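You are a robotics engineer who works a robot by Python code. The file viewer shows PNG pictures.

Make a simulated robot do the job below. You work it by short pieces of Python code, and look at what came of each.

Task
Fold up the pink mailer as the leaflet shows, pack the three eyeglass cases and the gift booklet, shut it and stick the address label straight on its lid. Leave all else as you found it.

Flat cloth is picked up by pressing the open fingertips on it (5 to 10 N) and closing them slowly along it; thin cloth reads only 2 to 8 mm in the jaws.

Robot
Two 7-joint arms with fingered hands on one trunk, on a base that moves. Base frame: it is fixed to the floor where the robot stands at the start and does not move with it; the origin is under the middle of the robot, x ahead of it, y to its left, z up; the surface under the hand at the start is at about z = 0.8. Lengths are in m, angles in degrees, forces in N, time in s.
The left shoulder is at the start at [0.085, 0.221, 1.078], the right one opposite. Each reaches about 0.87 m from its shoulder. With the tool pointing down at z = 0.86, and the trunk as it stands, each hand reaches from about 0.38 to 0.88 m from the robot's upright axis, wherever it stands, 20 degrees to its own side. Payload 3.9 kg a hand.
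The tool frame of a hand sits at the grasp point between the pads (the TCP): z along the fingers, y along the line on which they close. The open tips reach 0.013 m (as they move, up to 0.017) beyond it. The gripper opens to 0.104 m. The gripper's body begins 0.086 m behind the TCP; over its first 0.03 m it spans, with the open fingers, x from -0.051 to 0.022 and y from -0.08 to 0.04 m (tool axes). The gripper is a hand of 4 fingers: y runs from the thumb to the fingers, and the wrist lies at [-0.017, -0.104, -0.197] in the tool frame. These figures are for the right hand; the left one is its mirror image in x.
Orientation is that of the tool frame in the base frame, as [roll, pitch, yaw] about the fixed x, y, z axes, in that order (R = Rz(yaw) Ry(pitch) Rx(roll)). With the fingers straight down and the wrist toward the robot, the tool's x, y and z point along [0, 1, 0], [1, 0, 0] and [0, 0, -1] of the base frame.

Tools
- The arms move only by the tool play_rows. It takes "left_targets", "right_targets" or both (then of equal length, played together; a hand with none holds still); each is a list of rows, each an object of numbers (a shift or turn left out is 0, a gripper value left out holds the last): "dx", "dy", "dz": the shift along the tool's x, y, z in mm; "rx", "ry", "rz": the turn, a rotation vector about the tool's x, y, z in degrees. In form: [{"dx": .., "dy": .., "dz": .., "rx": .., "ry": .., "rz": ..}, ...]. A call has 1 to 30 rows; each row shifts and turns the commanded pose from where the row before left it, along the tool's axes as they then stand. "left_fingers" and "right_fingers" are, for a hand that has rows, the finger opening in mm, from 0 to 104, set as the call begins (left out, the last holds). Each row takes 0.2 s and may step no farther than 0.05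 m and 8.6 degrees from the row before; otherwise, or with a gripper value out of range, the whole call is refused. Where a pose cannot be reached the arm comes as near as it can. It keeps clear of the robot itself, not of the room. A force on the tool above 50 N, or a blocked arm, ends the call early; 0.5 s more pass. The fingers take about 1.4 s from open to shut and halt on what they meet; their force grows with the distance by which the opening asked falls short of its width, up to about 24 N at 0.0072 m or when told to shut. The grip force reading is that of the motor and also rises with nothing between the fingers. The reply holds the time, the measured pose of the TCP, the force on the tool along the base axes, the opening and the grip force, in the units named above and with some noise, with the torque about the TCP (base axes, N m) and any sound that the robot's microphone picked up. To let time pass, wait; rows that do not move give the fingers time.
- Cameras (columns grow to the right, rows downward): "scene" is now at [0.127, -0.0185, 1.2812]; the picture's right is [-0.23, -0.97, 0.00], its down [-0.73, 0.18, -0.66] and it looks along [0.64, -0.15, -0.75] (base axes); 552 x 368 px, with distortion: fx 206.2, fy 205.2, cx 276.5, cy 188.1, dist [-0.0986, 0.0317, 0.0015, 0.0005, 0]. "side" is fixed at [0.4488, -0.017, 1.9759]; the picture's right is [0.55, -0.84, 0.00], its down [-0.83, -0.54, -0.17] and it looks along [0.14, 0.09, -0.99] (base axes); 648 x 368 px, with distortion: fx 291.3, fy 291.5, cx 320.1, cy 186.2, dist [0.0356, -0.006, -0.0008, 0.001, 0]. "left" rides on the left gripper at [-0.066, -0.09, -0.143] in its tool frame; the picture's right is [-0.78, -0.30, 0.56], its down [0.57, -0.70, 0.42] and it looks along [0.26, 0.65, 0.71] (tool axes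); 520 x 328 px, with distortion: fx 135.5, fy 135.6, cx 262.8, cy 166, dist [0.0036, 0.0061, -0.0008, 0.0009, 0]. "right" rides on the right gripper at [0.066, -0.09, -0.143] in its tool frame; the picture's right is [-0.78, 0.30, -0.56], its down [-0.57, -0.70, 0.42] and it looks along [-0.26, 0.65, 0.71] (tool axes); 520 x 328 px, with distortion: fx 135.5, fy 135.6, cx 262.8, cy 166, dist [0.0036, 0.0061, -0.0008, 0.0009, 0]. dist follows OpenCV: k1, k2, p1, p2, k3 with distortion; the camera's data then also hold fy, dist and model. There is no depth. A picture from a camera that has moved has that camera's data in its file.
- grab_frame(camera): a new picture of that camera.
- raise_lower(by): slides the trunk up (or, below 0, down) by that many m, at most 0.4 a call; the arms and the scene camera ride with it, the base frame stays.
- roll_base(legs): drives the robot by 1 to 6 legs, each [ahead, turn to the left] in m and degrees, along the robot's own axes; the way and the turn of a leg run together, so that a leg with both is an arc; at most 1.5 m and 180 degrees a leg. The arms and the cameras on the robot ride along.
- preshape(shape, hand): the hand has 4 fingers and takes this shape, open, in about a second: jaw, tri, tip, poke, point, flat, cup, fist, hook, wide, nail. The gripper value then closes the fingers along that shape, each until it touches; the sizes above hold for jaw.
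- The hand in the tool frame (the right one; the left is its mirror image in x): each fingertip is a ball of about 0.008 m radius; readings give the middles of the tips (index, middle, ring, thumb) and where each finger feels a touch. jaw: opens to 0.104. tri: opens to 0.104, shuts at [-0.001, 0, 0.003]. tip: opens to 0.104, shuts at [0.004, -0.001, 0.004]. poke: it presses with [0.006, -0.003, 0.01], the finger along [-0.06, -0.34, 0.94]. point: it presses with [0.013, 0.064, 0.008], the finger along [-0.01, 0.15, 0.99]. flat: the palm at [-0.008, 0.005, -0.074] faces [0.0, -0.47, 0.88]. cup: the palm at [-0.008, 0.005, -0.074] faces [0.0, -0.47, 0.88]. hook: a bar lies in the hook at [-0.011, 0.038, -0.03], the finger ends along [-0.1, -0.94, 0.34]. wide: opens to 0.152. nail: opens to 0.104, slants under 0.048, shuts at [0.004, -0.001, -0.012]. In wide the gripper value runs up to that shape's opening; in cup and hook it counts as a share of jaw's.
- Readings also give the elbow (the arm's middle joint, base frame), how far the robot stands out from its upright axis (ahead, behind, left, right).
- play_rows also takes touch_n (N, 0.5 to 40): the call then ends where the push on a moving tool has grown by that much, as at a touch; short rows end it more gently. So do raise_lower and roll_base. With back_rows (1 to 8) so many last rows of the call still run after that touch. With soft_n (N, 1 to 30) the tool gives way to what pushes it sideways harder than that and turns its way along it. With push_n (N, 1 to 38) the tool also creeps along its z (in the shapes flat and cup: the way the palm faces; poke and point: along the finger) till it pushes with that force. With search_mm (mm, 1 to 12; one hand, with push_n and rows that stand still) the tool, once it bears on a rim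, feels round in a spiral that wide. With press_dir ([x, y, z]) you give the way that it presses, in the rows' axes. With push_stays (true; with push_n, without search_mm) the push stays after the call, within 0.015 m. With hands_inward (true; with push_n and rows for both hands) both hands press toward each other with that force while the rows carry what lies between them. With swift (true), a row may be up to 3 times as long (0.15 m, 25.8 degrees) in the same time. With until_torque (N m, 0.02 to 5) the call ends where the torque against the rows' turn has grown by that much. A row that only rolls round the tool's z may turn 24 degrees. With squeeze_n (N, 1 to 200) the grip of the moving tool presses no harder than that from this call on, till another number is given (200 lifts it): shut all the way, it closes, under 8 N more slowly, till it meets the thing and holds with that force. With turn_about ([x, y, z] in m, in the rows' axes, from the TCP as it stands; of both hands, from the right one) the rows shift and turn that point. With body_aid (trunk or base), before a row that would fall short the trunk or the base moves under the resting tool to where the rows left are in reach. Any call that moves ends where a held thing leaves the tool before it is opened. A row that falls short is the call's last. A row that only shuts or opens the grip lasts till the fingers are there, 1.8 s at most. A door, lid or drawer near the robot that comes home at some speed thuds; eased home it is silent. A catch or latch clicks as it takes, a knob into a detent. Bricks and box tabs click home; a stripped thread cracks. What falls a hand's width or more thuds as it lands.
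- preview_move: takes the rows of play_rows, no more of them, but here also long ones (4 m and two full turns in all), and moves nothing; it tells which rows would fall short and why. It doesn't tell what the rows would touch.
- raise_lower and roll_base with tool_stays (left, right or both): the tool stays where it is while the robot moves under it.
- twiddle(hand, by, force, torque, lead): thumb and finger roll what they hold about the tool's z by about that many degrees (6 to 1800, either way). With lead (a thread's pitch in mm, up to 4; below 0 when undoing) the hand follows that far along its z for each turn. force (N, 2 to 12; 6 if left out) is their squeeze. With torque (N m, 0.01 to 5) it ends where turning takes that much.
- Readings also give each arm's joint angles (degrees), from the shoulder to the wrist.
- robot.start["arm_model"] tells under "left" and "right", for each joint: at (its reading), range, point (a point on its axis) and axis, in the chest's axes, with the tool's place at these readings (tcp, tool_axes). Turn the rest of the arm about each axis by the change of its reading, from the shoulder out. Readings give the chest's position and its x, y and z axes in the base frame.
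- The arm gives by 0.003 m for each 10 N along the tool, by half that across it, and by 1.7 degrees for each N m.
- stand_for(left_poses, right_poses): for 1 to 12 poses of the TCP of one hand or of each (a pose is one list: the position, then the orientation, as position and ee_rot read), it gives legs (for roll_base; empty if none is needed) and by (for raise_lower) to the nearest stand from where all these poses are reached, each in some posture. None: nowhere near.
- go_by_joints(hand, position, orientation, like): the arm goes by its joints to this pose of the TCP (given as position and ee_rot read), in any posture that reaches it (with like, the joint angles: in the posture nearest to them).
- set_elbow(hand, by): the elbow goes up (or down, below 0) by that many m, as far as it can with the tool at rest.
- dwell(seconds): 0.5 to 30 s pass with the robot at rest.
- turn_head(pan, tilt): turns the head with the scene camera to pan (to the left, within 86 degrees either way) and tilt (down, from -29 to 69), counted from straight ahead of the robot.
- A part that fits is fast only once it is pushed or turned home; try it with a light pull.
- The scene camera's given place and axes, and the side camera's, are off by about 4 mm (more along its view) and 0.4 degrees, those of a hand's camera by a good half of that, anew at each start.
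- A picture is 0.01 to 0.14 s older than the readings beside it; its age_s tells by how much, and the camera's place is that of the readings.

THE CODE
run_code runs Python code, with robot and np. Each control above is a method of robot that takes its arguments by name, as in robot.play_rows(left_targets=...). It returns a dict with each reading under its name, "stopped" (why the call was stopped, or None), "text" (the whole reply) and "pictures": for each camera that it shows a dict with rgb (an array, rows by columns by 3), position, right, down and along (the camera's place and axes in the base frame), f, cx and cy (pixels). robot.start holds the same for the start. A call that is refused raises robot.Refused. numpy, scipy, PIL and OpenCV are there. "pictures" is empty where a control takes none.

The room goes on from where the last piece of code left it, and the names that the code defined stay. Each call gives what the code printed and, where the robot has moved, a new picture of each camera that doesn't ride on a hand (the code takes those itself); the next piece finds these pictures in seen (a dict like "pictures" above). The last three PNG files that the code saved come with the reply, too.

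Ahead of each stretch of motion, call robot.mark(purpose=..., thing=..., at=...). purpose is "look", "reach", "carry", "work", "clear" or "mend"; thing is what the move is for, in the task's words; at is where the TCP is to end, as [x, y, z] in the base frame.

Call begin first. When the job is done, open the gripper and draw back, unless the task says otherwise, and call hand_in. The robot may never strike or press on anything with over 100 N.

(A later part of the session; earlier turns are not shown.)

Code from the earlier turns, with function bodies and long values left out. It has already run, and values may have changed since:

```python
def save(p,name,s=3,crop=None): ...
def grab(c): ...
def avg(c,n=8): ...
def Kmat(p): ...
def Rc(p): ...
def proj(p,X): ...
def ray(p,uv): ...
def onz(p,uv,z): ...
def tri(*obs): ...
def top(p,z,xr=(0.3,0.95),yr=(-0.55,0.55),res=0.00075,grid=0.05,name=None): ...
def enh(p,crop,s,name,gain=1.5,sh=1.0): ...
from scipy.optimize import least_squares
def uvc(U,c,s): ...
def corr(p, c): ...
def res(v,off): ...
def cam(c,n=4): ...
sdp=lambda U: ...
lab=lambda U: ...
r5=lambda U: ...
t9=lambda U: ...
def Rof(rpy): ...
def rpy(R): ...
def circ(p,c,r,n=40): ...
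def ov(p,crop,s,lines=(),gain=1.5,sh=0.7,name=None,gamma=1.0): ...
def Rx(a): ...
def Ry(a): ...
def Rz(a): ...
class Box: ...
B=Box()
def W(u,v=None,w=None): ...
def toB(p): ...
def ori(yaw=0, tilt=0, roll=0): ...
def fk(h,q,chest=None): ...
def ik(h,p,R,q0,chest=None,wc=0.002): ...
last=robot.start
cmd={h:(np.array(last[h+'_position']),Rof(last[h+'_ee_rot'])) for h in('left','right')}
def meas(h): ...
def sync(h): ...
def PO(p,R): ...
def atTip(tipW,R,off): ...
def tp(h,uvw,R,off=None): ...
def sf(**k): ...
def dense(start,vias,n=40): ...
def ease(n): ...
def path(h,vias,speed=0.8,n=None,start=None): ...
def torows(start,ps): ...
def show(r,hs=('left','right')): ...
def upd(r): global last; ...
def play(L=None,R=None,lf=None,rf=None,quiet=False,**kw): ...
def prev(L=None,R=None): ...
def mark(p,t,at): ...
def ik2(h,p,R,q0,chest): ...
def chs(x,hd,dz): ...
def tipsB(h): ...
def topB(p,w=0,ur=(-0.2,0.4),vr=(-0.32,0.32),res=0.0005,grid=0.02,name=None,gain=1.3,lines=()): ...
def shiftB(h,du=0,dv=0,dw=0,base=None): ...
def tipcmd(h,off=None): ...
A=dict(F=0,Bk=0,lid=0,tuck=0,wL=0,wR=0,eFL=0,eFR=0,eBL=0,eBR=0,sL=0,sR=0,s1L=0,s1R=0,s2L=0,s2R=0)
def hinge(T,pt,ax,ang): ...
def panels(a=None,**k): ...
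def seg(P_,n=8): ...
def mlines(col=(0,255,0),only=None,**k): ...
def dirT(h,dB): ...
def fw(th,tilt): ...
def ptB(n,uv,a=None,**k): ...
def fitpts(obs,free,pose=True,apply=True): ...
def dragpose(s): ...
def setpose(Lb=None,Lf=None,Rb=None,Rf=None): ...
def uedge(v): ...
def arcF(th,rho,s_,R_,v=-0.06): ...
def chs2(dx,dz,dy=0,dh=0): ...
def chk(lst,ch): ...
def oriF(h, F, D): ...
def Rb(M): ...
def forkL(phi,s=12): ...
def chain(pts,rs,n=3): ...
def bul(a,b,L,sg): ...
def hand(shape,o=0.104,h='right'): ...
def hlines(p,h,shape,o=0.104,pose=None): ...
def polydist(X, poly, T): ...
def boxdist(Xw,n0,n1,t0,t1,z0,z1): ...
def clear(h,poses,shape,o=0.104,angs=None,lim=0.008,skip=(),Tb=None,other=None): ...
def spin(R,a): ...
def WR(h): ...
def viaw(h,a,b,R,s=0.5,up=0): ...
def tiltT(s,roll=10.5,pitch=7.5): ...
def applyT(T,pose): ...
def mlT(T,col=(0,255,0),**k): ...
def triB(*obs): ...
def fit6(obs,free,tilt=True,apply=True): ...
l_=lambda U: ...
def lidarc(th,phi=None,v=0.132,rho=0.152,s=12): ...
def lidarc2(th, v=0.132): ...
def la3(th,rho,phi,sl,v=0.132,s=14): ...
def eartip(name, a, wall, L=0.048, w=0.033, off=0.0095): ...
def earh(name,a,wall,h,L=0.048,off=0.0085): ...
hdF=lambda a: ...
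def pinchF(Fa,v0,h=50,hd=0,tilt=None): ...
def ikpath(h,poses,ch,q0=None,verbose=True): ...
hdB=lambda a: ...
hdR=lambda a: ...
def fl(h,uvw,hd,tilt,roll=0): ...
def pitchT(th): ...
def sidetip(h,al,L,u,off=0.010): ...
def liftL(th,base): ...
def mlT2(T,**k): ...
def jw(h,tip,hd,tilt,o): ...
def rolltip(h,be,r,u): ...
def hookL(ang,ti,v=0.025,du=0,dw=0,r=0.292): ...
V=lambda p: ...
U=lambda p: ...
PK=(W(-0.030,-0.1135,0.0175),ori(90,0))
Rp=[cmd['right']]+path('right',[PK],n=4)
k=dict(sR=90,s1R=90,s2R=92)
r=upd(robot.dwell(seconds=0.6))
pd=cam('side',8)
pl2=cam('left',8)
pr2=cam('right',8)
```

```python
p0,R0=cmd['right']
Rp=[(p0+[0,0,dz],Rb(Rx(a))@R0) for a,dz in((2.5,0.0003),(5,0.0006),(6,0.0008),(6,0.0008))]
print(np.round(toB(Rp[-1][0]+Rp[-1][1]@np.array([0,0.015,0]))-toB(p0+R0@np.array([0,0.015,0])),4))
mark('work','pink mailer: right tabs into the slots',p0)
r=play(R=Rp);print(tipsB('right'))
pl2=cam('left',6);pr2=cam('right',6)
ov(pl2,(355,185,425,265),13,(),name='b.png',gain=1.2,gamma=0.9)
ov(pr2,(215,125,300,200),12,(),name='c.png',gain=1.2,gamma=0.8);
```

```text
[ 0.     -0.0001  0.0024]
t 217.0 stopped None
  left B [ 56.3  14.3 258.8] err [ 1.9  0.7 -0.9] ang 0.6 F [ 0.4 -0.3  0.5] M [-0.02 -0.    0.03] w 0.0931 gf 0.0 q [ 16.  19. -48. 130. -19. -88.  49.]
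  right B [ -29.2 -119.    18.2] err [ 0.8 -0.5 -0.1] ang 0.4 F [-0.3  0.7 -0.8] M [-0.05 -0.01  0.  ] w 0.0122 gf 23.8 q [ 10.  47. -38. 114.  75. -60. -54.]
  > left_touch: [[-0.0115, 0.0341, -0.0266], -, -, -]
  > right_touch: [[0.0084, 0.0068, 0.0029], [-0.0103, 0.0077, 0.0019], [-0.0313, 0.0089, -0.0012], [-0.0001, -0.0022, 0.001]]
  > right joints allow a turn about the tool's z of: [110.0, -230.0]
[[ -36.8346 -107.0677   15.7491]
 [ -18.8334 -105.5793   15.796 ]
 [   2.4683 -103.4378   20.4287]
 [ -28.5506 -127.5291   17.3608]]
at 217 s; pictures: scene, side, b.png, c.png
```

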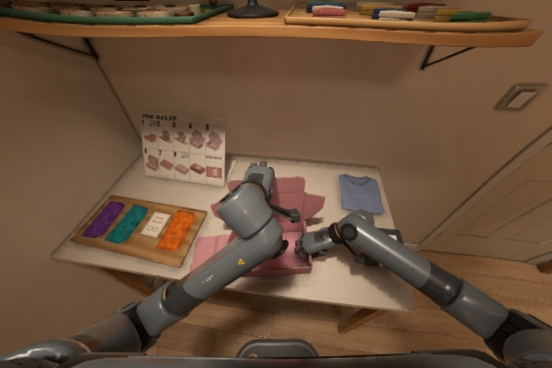

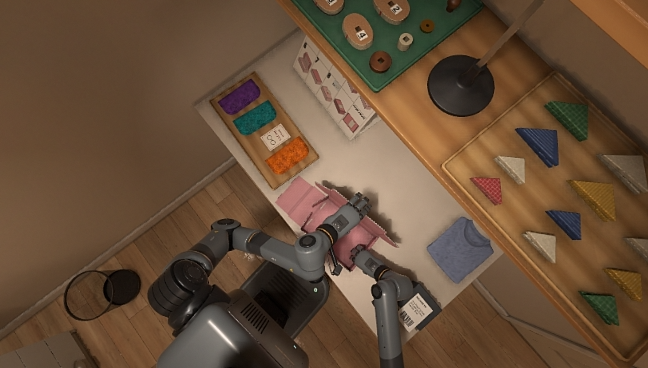

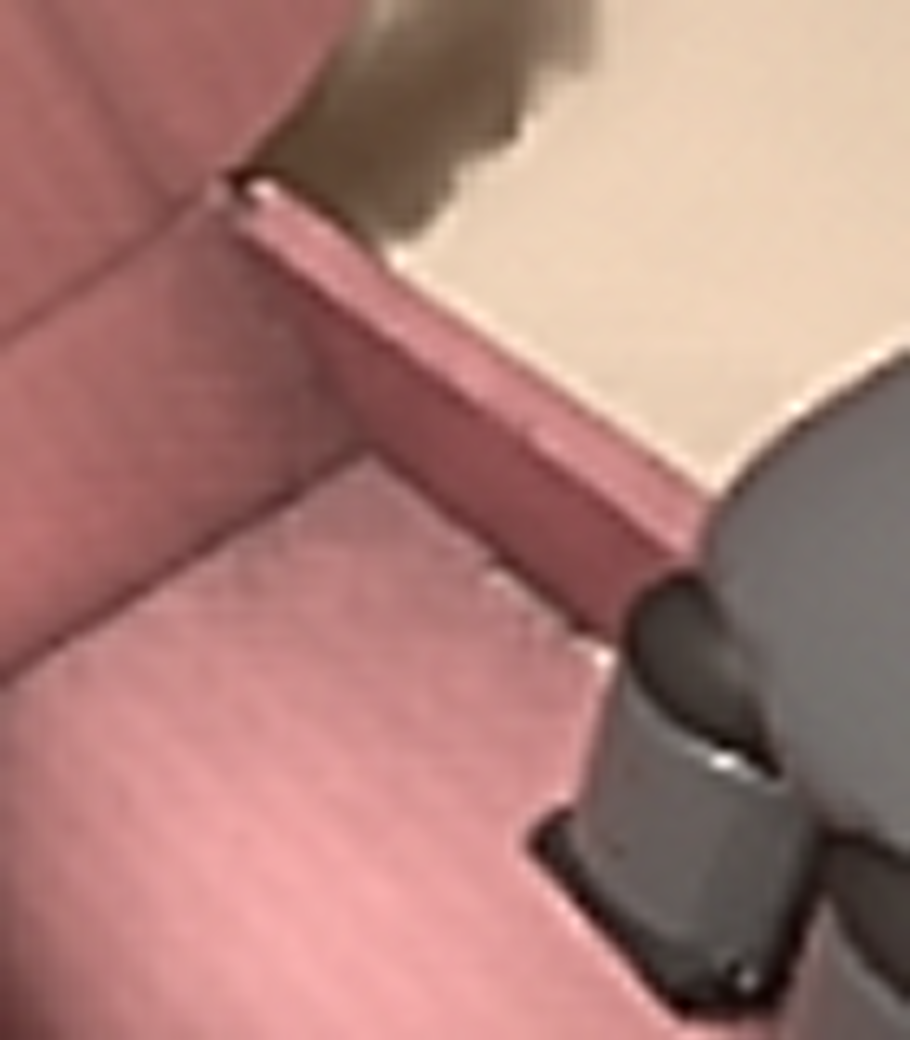

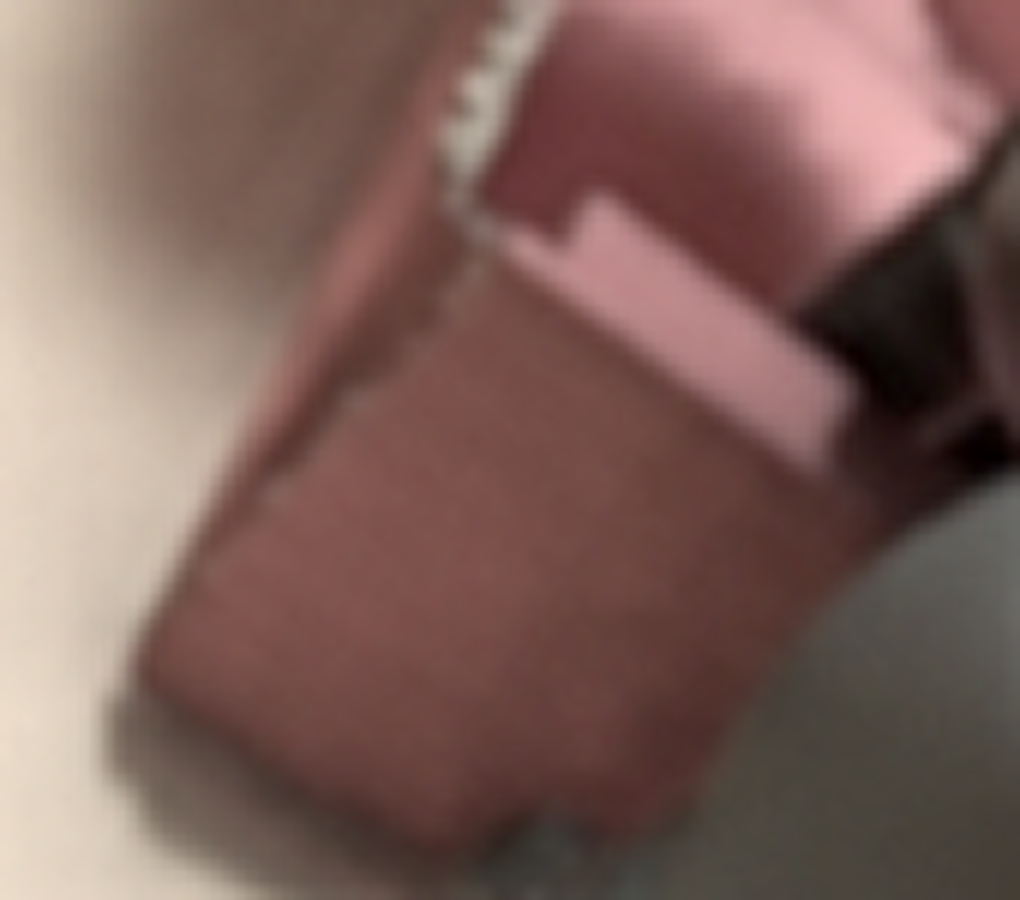

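```python
Rp=[(p0+[0,0,dz],Rb(Rx(a))@R0) for a,dz in((3,0.0004),(0,0),(-2,-0.0003))]
r=play(R=Rp);print(tipsB('right'))
r=play(R=[cmd['right']]*4,push_n=12);print(tipsB('right'));sync('right')
pl2=cam('left',6);pr2=cam('right',6)
ov(pl2,(355,185,425,265),13,(),name='b.png',gain=1.2,gamma=0.9)
ov(pr2,(215,125,300,200),12,(),name='c.png',gain=1.2,gamma=0.8);
```

```text
t 218.0 stopped None
  left B [ 56.1  14.2 258.6] err [ 1.7  0.5 -1.1] ang 0.6 F [ 0.1 -0.3  0.6] M [0.01 0.01 0.02] w 0.0931 gf 0.0 q [ 16.  19. -48. 130. -19. -88.  49.]
  right B [ -29.3 -119.3   18.1] err [ 0.7 -0.8  0.9] ang 0.3 F [-0.4  0.  -0.3] M [0.03 0.01 0.05] w 0.0102 gf 23.7 q [ 13.  47. -42. 115.  66. -63. -45.]
  > left_touch: [[-0.0131, 0.038, -0.0248], -, -, -]
  > right_touch: [[0.0073, 0.006, 0.0042], [-0.0111, 0.0073, 0.0027], [-0.0304, 0.0081, -0.0006], [0.0005, -0.0028, 0.0004]]
  > right joints allow a turn about the tool's z of: [130.0, -120.0]
[[ -37.3264 -108.1083   15.182 ]
 [ -18.9335 -106.3059   13.8817]
 [   2.3664 -103.4813   18.1415]
 [ -29.9666 -128.608    17.6588]]
t 219.0 stopped None
  left B [ 54.9  12.9 259. ] err [ 0.5 -0.8 -0.7] ang 0.6 F [0.8 0.1 0.6] M [-0.04 -0.02 -0.01] w 0.093 gf 0.0 q [ 16.  19. -48. 130. -19. -88.  49.]
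  right B [ -27.6 -120.3   13.2] err [ 2.4 -1.8 -4. ] ang 0.2 F [ 0.1 -3.4 12.1] M [ 0.04  0.02 -0.01] w 0.0101 gf 24.0 q [ 13.  46. -43. 114.  66. -62. -46.]
  > left_mean force: [0.18, 0.0, 0.12]
  > left_touch: [[-0.0128, 0.039, -0.0215], -, -, -]
  > right_mean force: [-0.46, -1.53, 7.22]
  > right_touch: [[0.0068, 0.0064, 0.0026], [-0.0117, 0.0059, 0.0021], [-0.0311, 0.007, -0.0011], [-0.0002, -0.0028, 0.0007]]
  > right joints allow a turn about the tool's z of: [120.0, -120.0]
[[ -35.171  -109.9138    9.8907]
 [ -16.6719 -108.8107   10.4146]
 [   3.3142 -107.0662   14.8228]
 [ -28.2964 -129.6289   12.7389]]
at 219 s; pictures: scene, side, b.png, c.png
```

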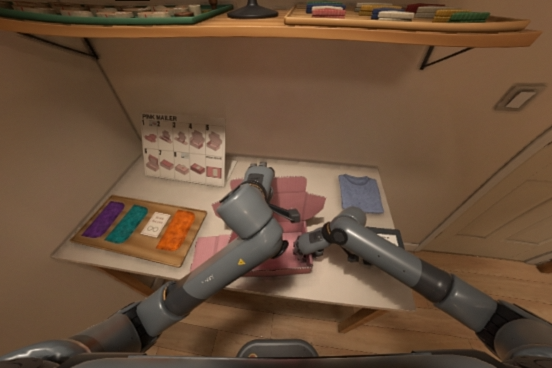

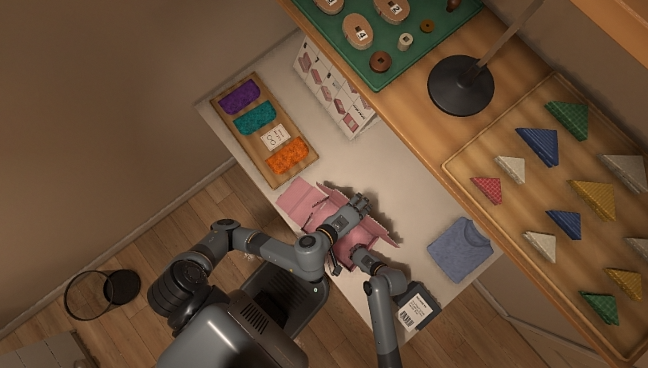

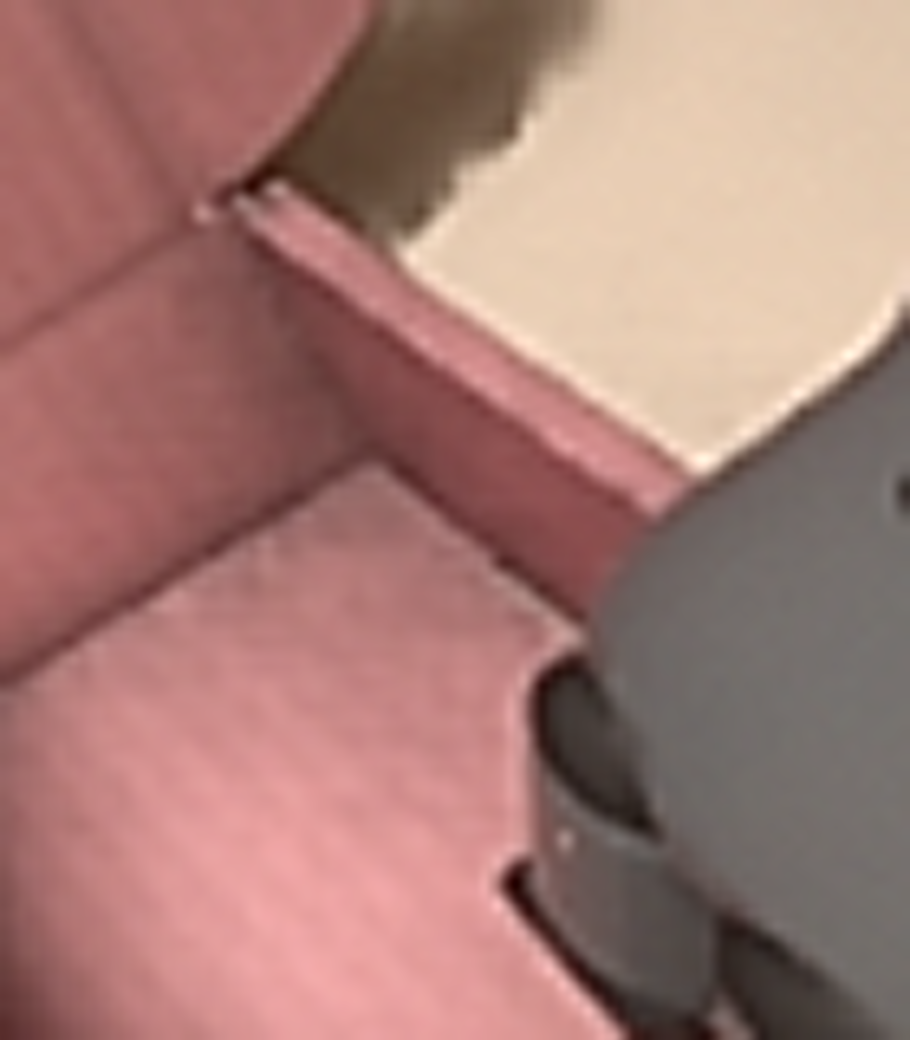

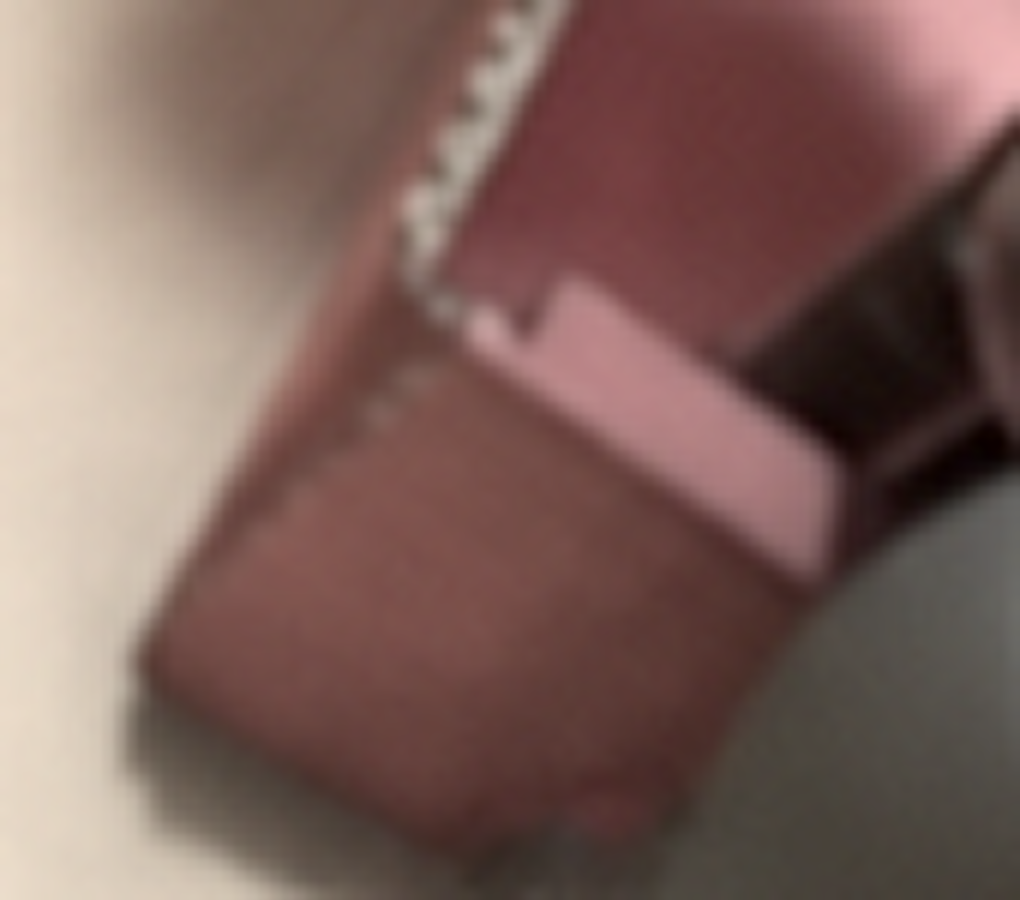

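```python
mark('clear','pink mailer: right side wall',shiftB('right',0,0,0.01)[0])
r=play(R=[shiftB('right',0,0,0.003),shiftB('right',0,0,0.008),shiftB('right',0,0,0.012)],rf=40);print(tipsB('right'));sync('right')
pl2=cam('left',6);pr2=cam('right',6);pd=cam('side',6)
topB(pd,0,(-0.12,0.12),(-0.2,0.3),0.0005,name='a.png')
ov(pl2,(355,185,425,265),13,(),name='b.png',gain=1.2,gamma=0.9)
ov(pr2,(215,125,300,200),12,(),name='c.png',gain=1.2,gamma=0.8);
```

```text
t 220.8 stopped None
  left B [ 55.2  13.2 259. ] err [ 0.8 -0.5 -0.7] ang 0.7 F [ 0.2  0.6 -0.3] M [-0.02 -0.   -0.02] w 0.0936 gf 0.1 q [ 16.  19. -48. 130. -19. -88.  49.]
  right B [ -27.1 -119.6   18. ] err [ 0.5  0.7 -7.2] ang 0.3 F [-0.   0.6  0.8] M [ 0.03 -0.01  0.  ] w 0.0411 gf 0.1 q [ 13.  47. -42. 115.  66. -63. -45.]
  > left_touch: [[-0.0137, 0.0373, -0.0226], -, -, -]
  > right_touch: [-, [-0.0119, 0.0219, 0.0064], -, -]
  > right joints allow a turn about the tool's z of: [130.0, -120.0]
[[ -35.8775  -91.795    13.3278]
 [ -16.5808  -90.5514   13.0819]
 [   4.719   -90.4785   16.0835]
 [ -27.0224 -149.1213   15.7311]]
at 221 s; pictures: scene, side, a.png, b.png, c.png
```

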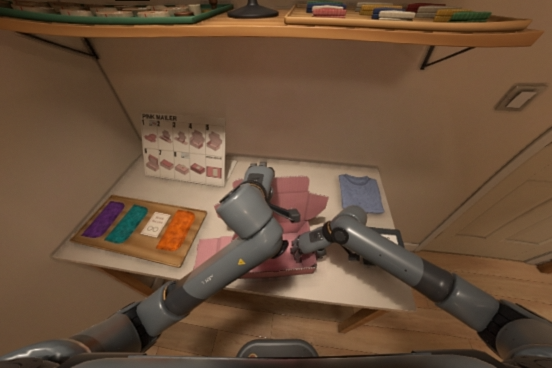

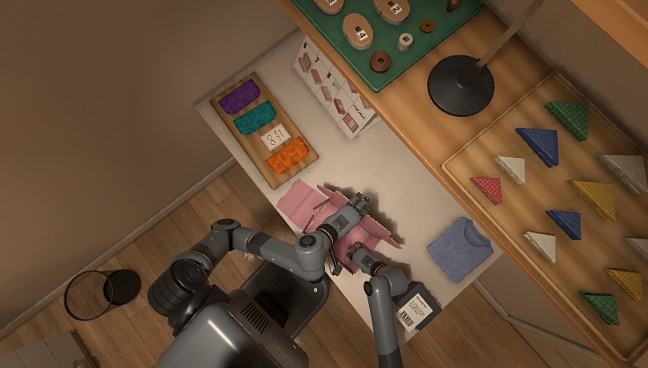

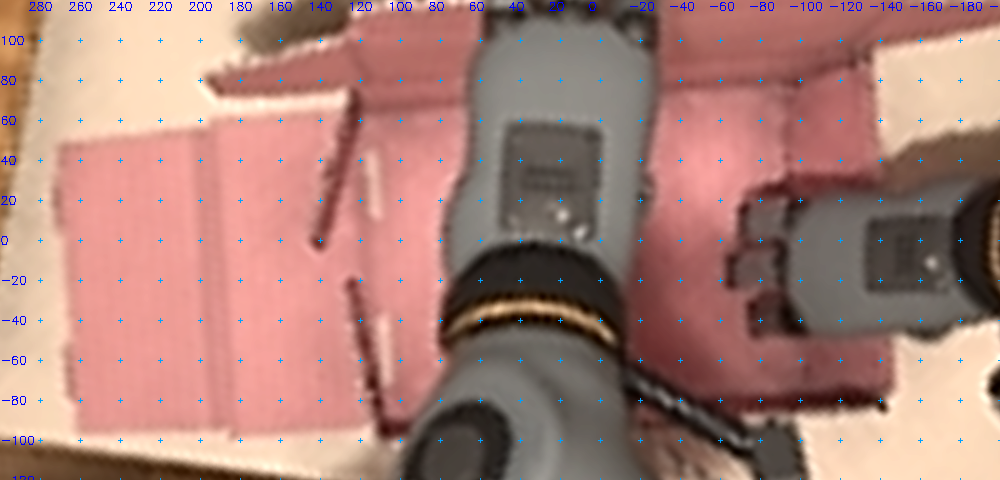

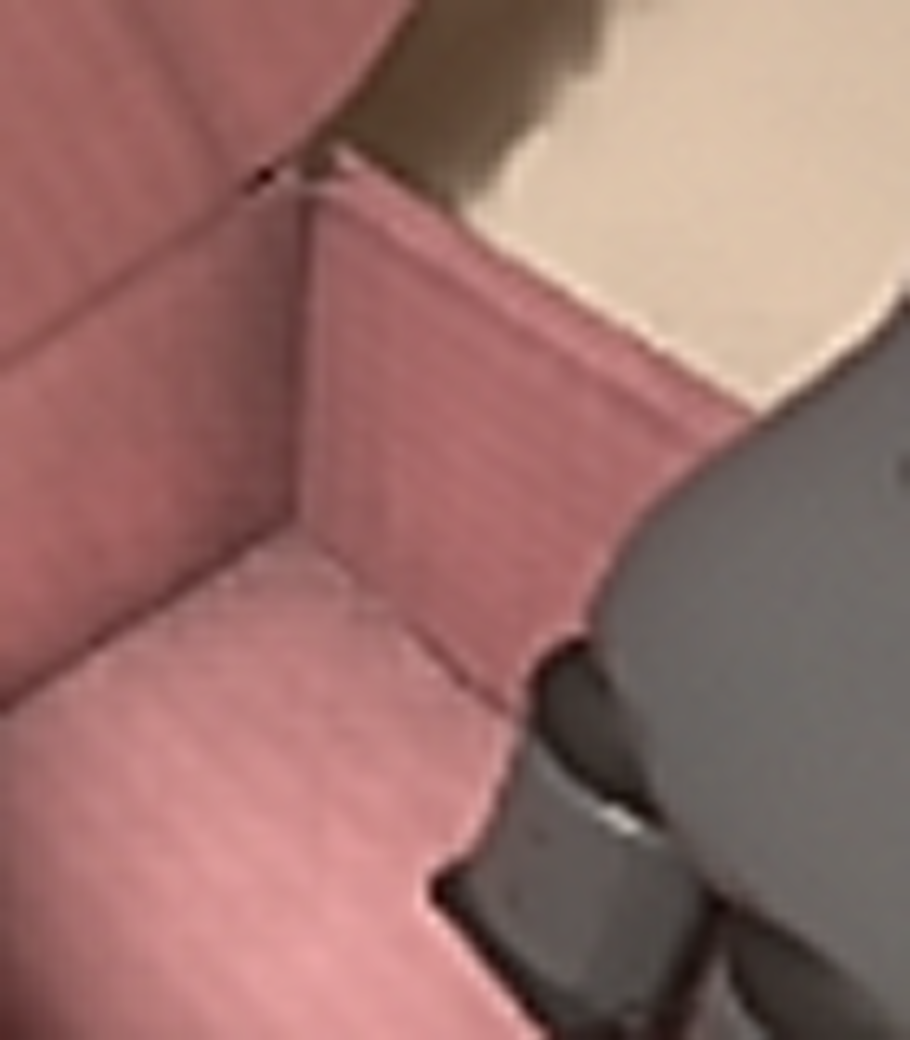

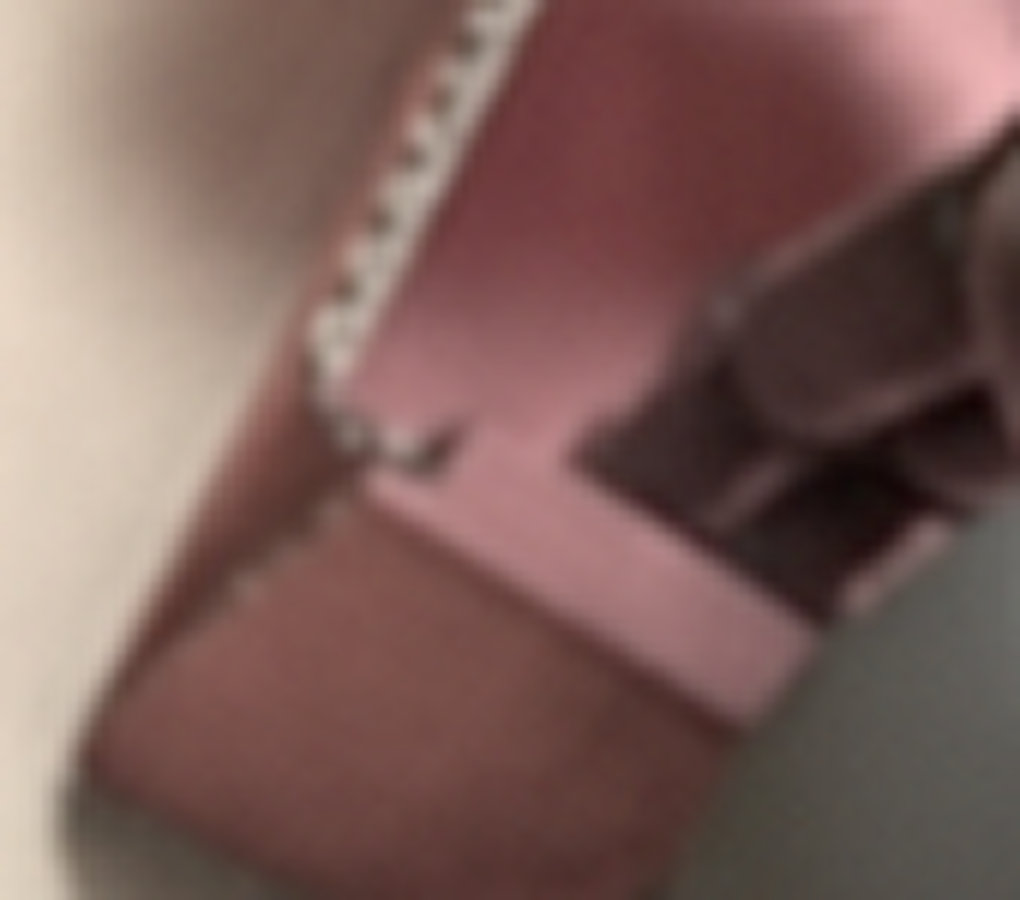

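```python
import copy
def fitwall(p,pts,show_=True):
    # pts: bottom front corner, top front corner (outer), a point on the outer top line, inner line two points ; returns pose & strip
    bf,tf,ol,i1,i2=[uvc(q,(215,125),12) for q in pts]
    c0=B.c.copy();y0=B.yaw
    def ln(a,b,q): d=(b-a)/np.linalg.norm(b-a);return d[0]*(q-a)[1]-d[1]*(q-a)[0]
    def f(x):
        du,dv,dy,sR,hw=x
        Wd=lambda q:c0+Rz(y0)@np.array([du,dv,0])/1000+Rz(y0+dy)@np.array(q)/1000
        a=np.radians(sR);top=np.array([-122.5-72.5*np.cos(a)-1,-1+72.5*np.sin(a)+0.5])
        P=lambda q:proj(p,Wd(q))
        r=list(P((-79,-123.3,-1.5))-bf)+list(P((-79,top[0],top[1]))-tf)+[ln(P((-79,top[0],top[1])),P((0,top[0],top[1])),ol)]
        iv,iw=top[0]+10.5,top[1]+0.5+hw
        r+=[ln(P((-76,iv,iw)),P((0,iv,iw)),i1),ln(P((-76,iv,iw)),P((0,iv,iw)),i2)]
        return r
    s=least_squares(f,[0,0,3,90,0]);print(np.round(s.x,1),np.round(s.fun,1));return s.x
fitwall(pr2,[(88,752),(365,495),(745,728),(572,465),(812,625)])
def moved(p,d):
    q=dict(p);q['position']=np.array(p['position'])+Rz(B.yaw)@np.array(d)/1000;return q
print(pr2.keys())
fitwall(moved(pr2,(-0.5,-0.7,-4.8)),[(148,665),(468,338),(810,595),(568,275),(838,465)]);
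```

```text
[-6.6 -5.6  3.9 86.5  1.8] [-1.1 -0.6  0.9  0.3 -0.2 -0.   0. ]
dict_keys(['position', 'right', 'down', 'along', 'f', 'cx', 'cy', 'fy', 'dist', 'model', 'age_s', 'rgb'])
[-1.2  0.1  1.3 88.8  1.3] [-1.  -0.6  0.5  0.6  0.3  0.5 -0.5]
at 221 s; pictures: none, as the robot has not moved
```

```python
def fitF(p,x,pt):
    du,dv,dy=x[:3];q0=uvc(pt,(215,125),12)
    Wd=lambda q:B.c+Rz(B.yaw)@np.array([du,dv,0])/1000+Rz(B.yaw+dy)@np.array(q)
    for F in(78,80,82,84,86,88):
        print(F,np.round((proj(p,Wd(ptB('F',(-151.5,-120,-1),F=F)))-q0)*12),end='; ')
    print()
xa=fitwall(pr2,[(88,752),(365,495),(745,728),(572,465),(812,625)]);fitF(pr2,xa,(325,400))
pm=moved(pr2,(-0.5,-0.7,-4.8));xb=fitwall(pm,[(148,665),(468,338),(810,595),(568,275),(838,465)]);fitF(pm,xb,(415,268))
setpose((27.5,112.5),(-55.5,106.5))
B.c=W(0,-0.001,0)
A.update(sR=86.5,s1R=85,s2R=72,eFR=88,eBR=88,F=83)
pd=cam('side',8);ps=cam('scene',8)
ov(pd,(270,170,400,300),7,mlines(),name='a.png',gain=1.2)
ov(ps,(190,200,340,290),7,mlines(),name='b.png',gain=1.2)
ov(pr2,(190,100,380,280),5.5,mlines(only=['sR','s1R','s2R','F','eFR']),name='c.png',gain=1.1,gamma=0.8);print(tipsB('right'),toB(meas('left')[0]))
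```

```text
[-6.6 -5.6  3.9 86.5  1.8] [-1.1 -0.6  0.9  0.3 -0.2 -0.   0. ]
78 [-101.  -86.]; 80 [-68. -70.]; 82 [-36. -53.]; 84 [ -5. -36.]; 86 [ 26. -18.]; 88 [56.  0.]; 
[-1.2  0.1  1.3 88.8  1.3] [-1.  -0.6  0.5  0.6  0.3  0.5 -0.5]
78 [-97. -76.]; 80 [-66. -59.]; 82 [-36. -41.]; 84 [ -6. -23.]; 86 [23. -4.]; 88 [51. 16.]; 
shift [-5.6002 -6.6968] 4.134671373736423 now [ 0.5019 -0.0806  0.803 ] -5.720351838738051 n 0.5028826163083746 t 0.0743299147567256
[[ -36.3342  -81.6937   13.3278]
 [ -16.998   -81.8446   13.0819]
 [   4.2517  -83.3077   16.0835]
 [ -31.6354 -139.5093   15.7311]] [0.0621 0.0165 0.259 ]
at 221 s; pictures: a.png, b.png, c.png
```

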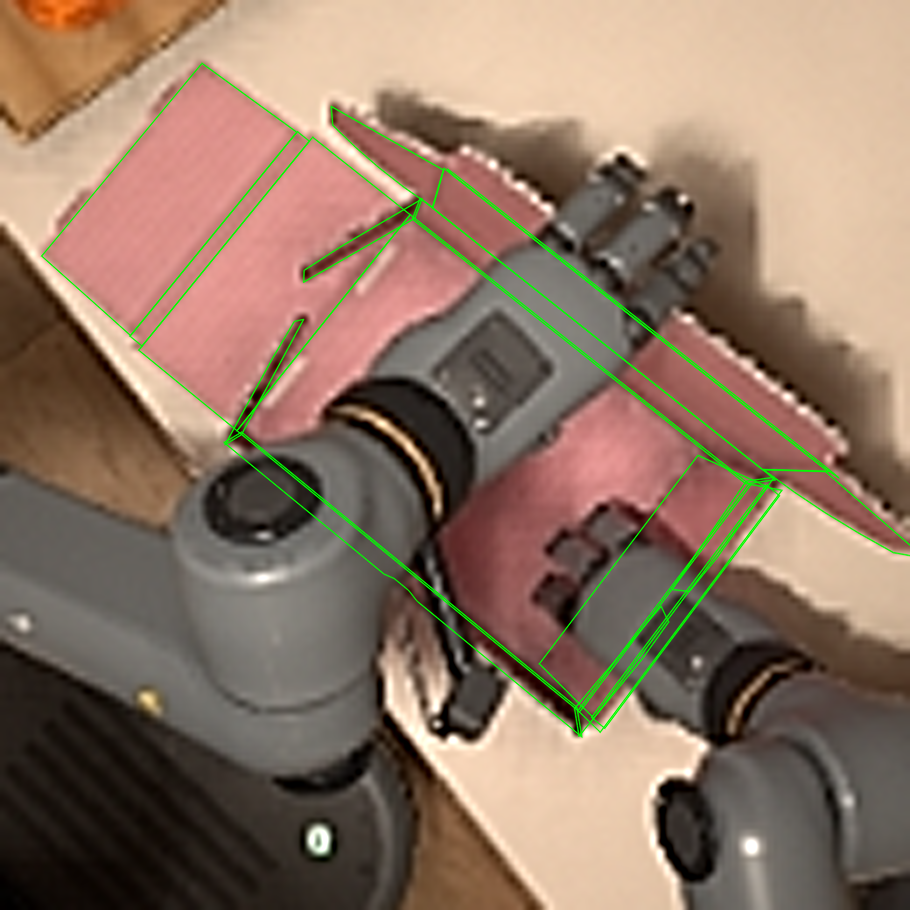

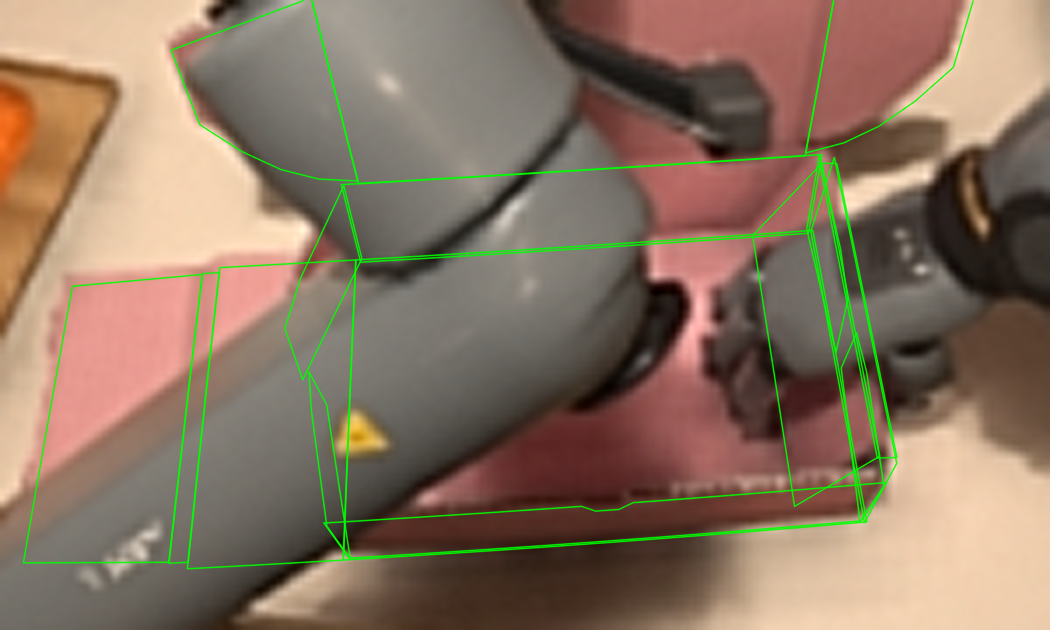

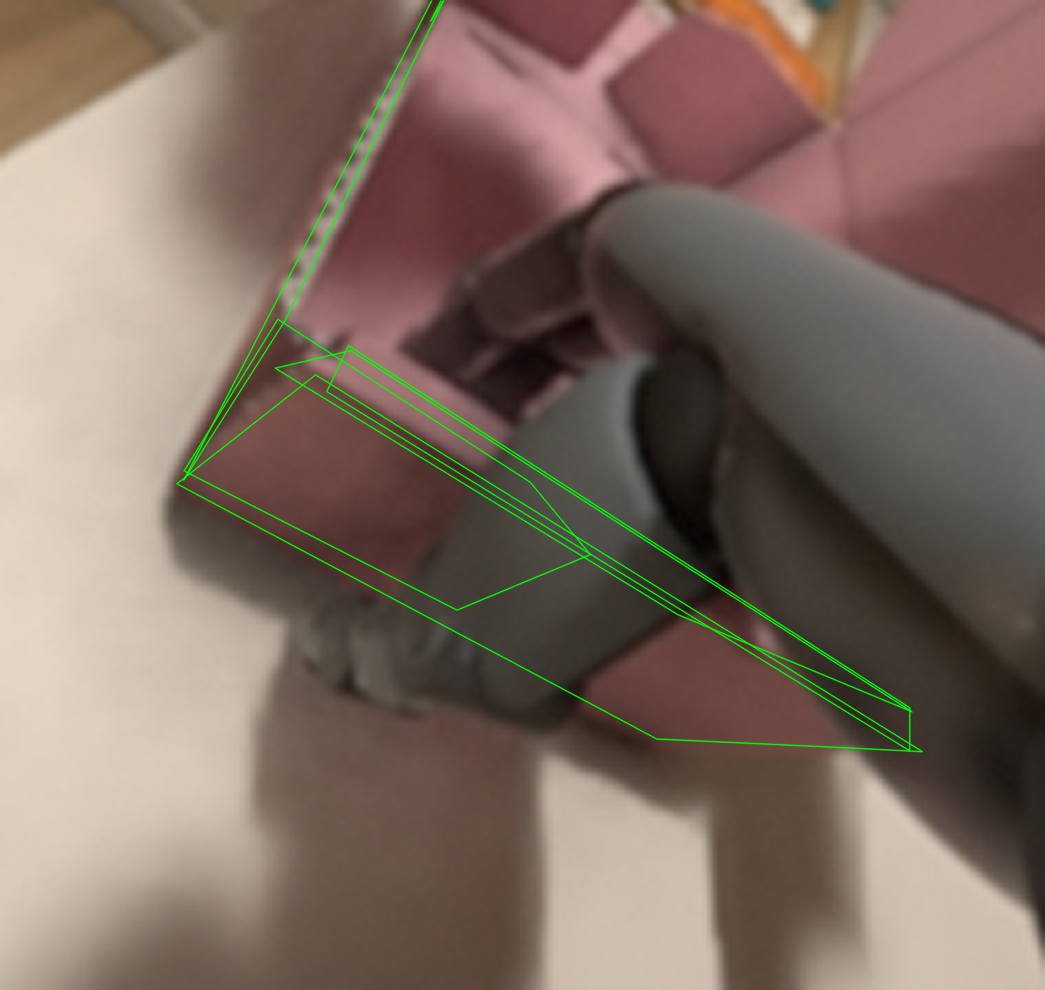

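```python
import inspect
print(A)
print(B.c,B.yaw)
from PIL import Image
pr=grab('right'); ps=grab('scene'); pd=grab('side'); pl=grab('left')
Image.fromarray(pr['rgb']).resize((1560,984),Image.LANCZOS).save('r.png')
Image.fromarray(ps['rgb']).resize((1656,1104),Image.LANCZOS).save('s.png')
Image.fromarray(pd['rgb']).resize((1620,920),Image.LANCZOS).save('d.png')
```

```text
{'F': 83, 'Bk': 87.5, 'lid': 3, 'tuck': 7, 'wL': 6, 'wR': 0, 'eFL': 80, 'eFR': 88, 'eBL': 69, 'eBR': 88, 'sL': 0, 'sR': 86.5, 's1L': 0, 's1R': 85, 's2L': 0, 's2R': 72}
[ 0.5018 -0.0816  0.803 ] -5.720351838738051
at 221 s; pictures: r.png, s.png, d.png
```

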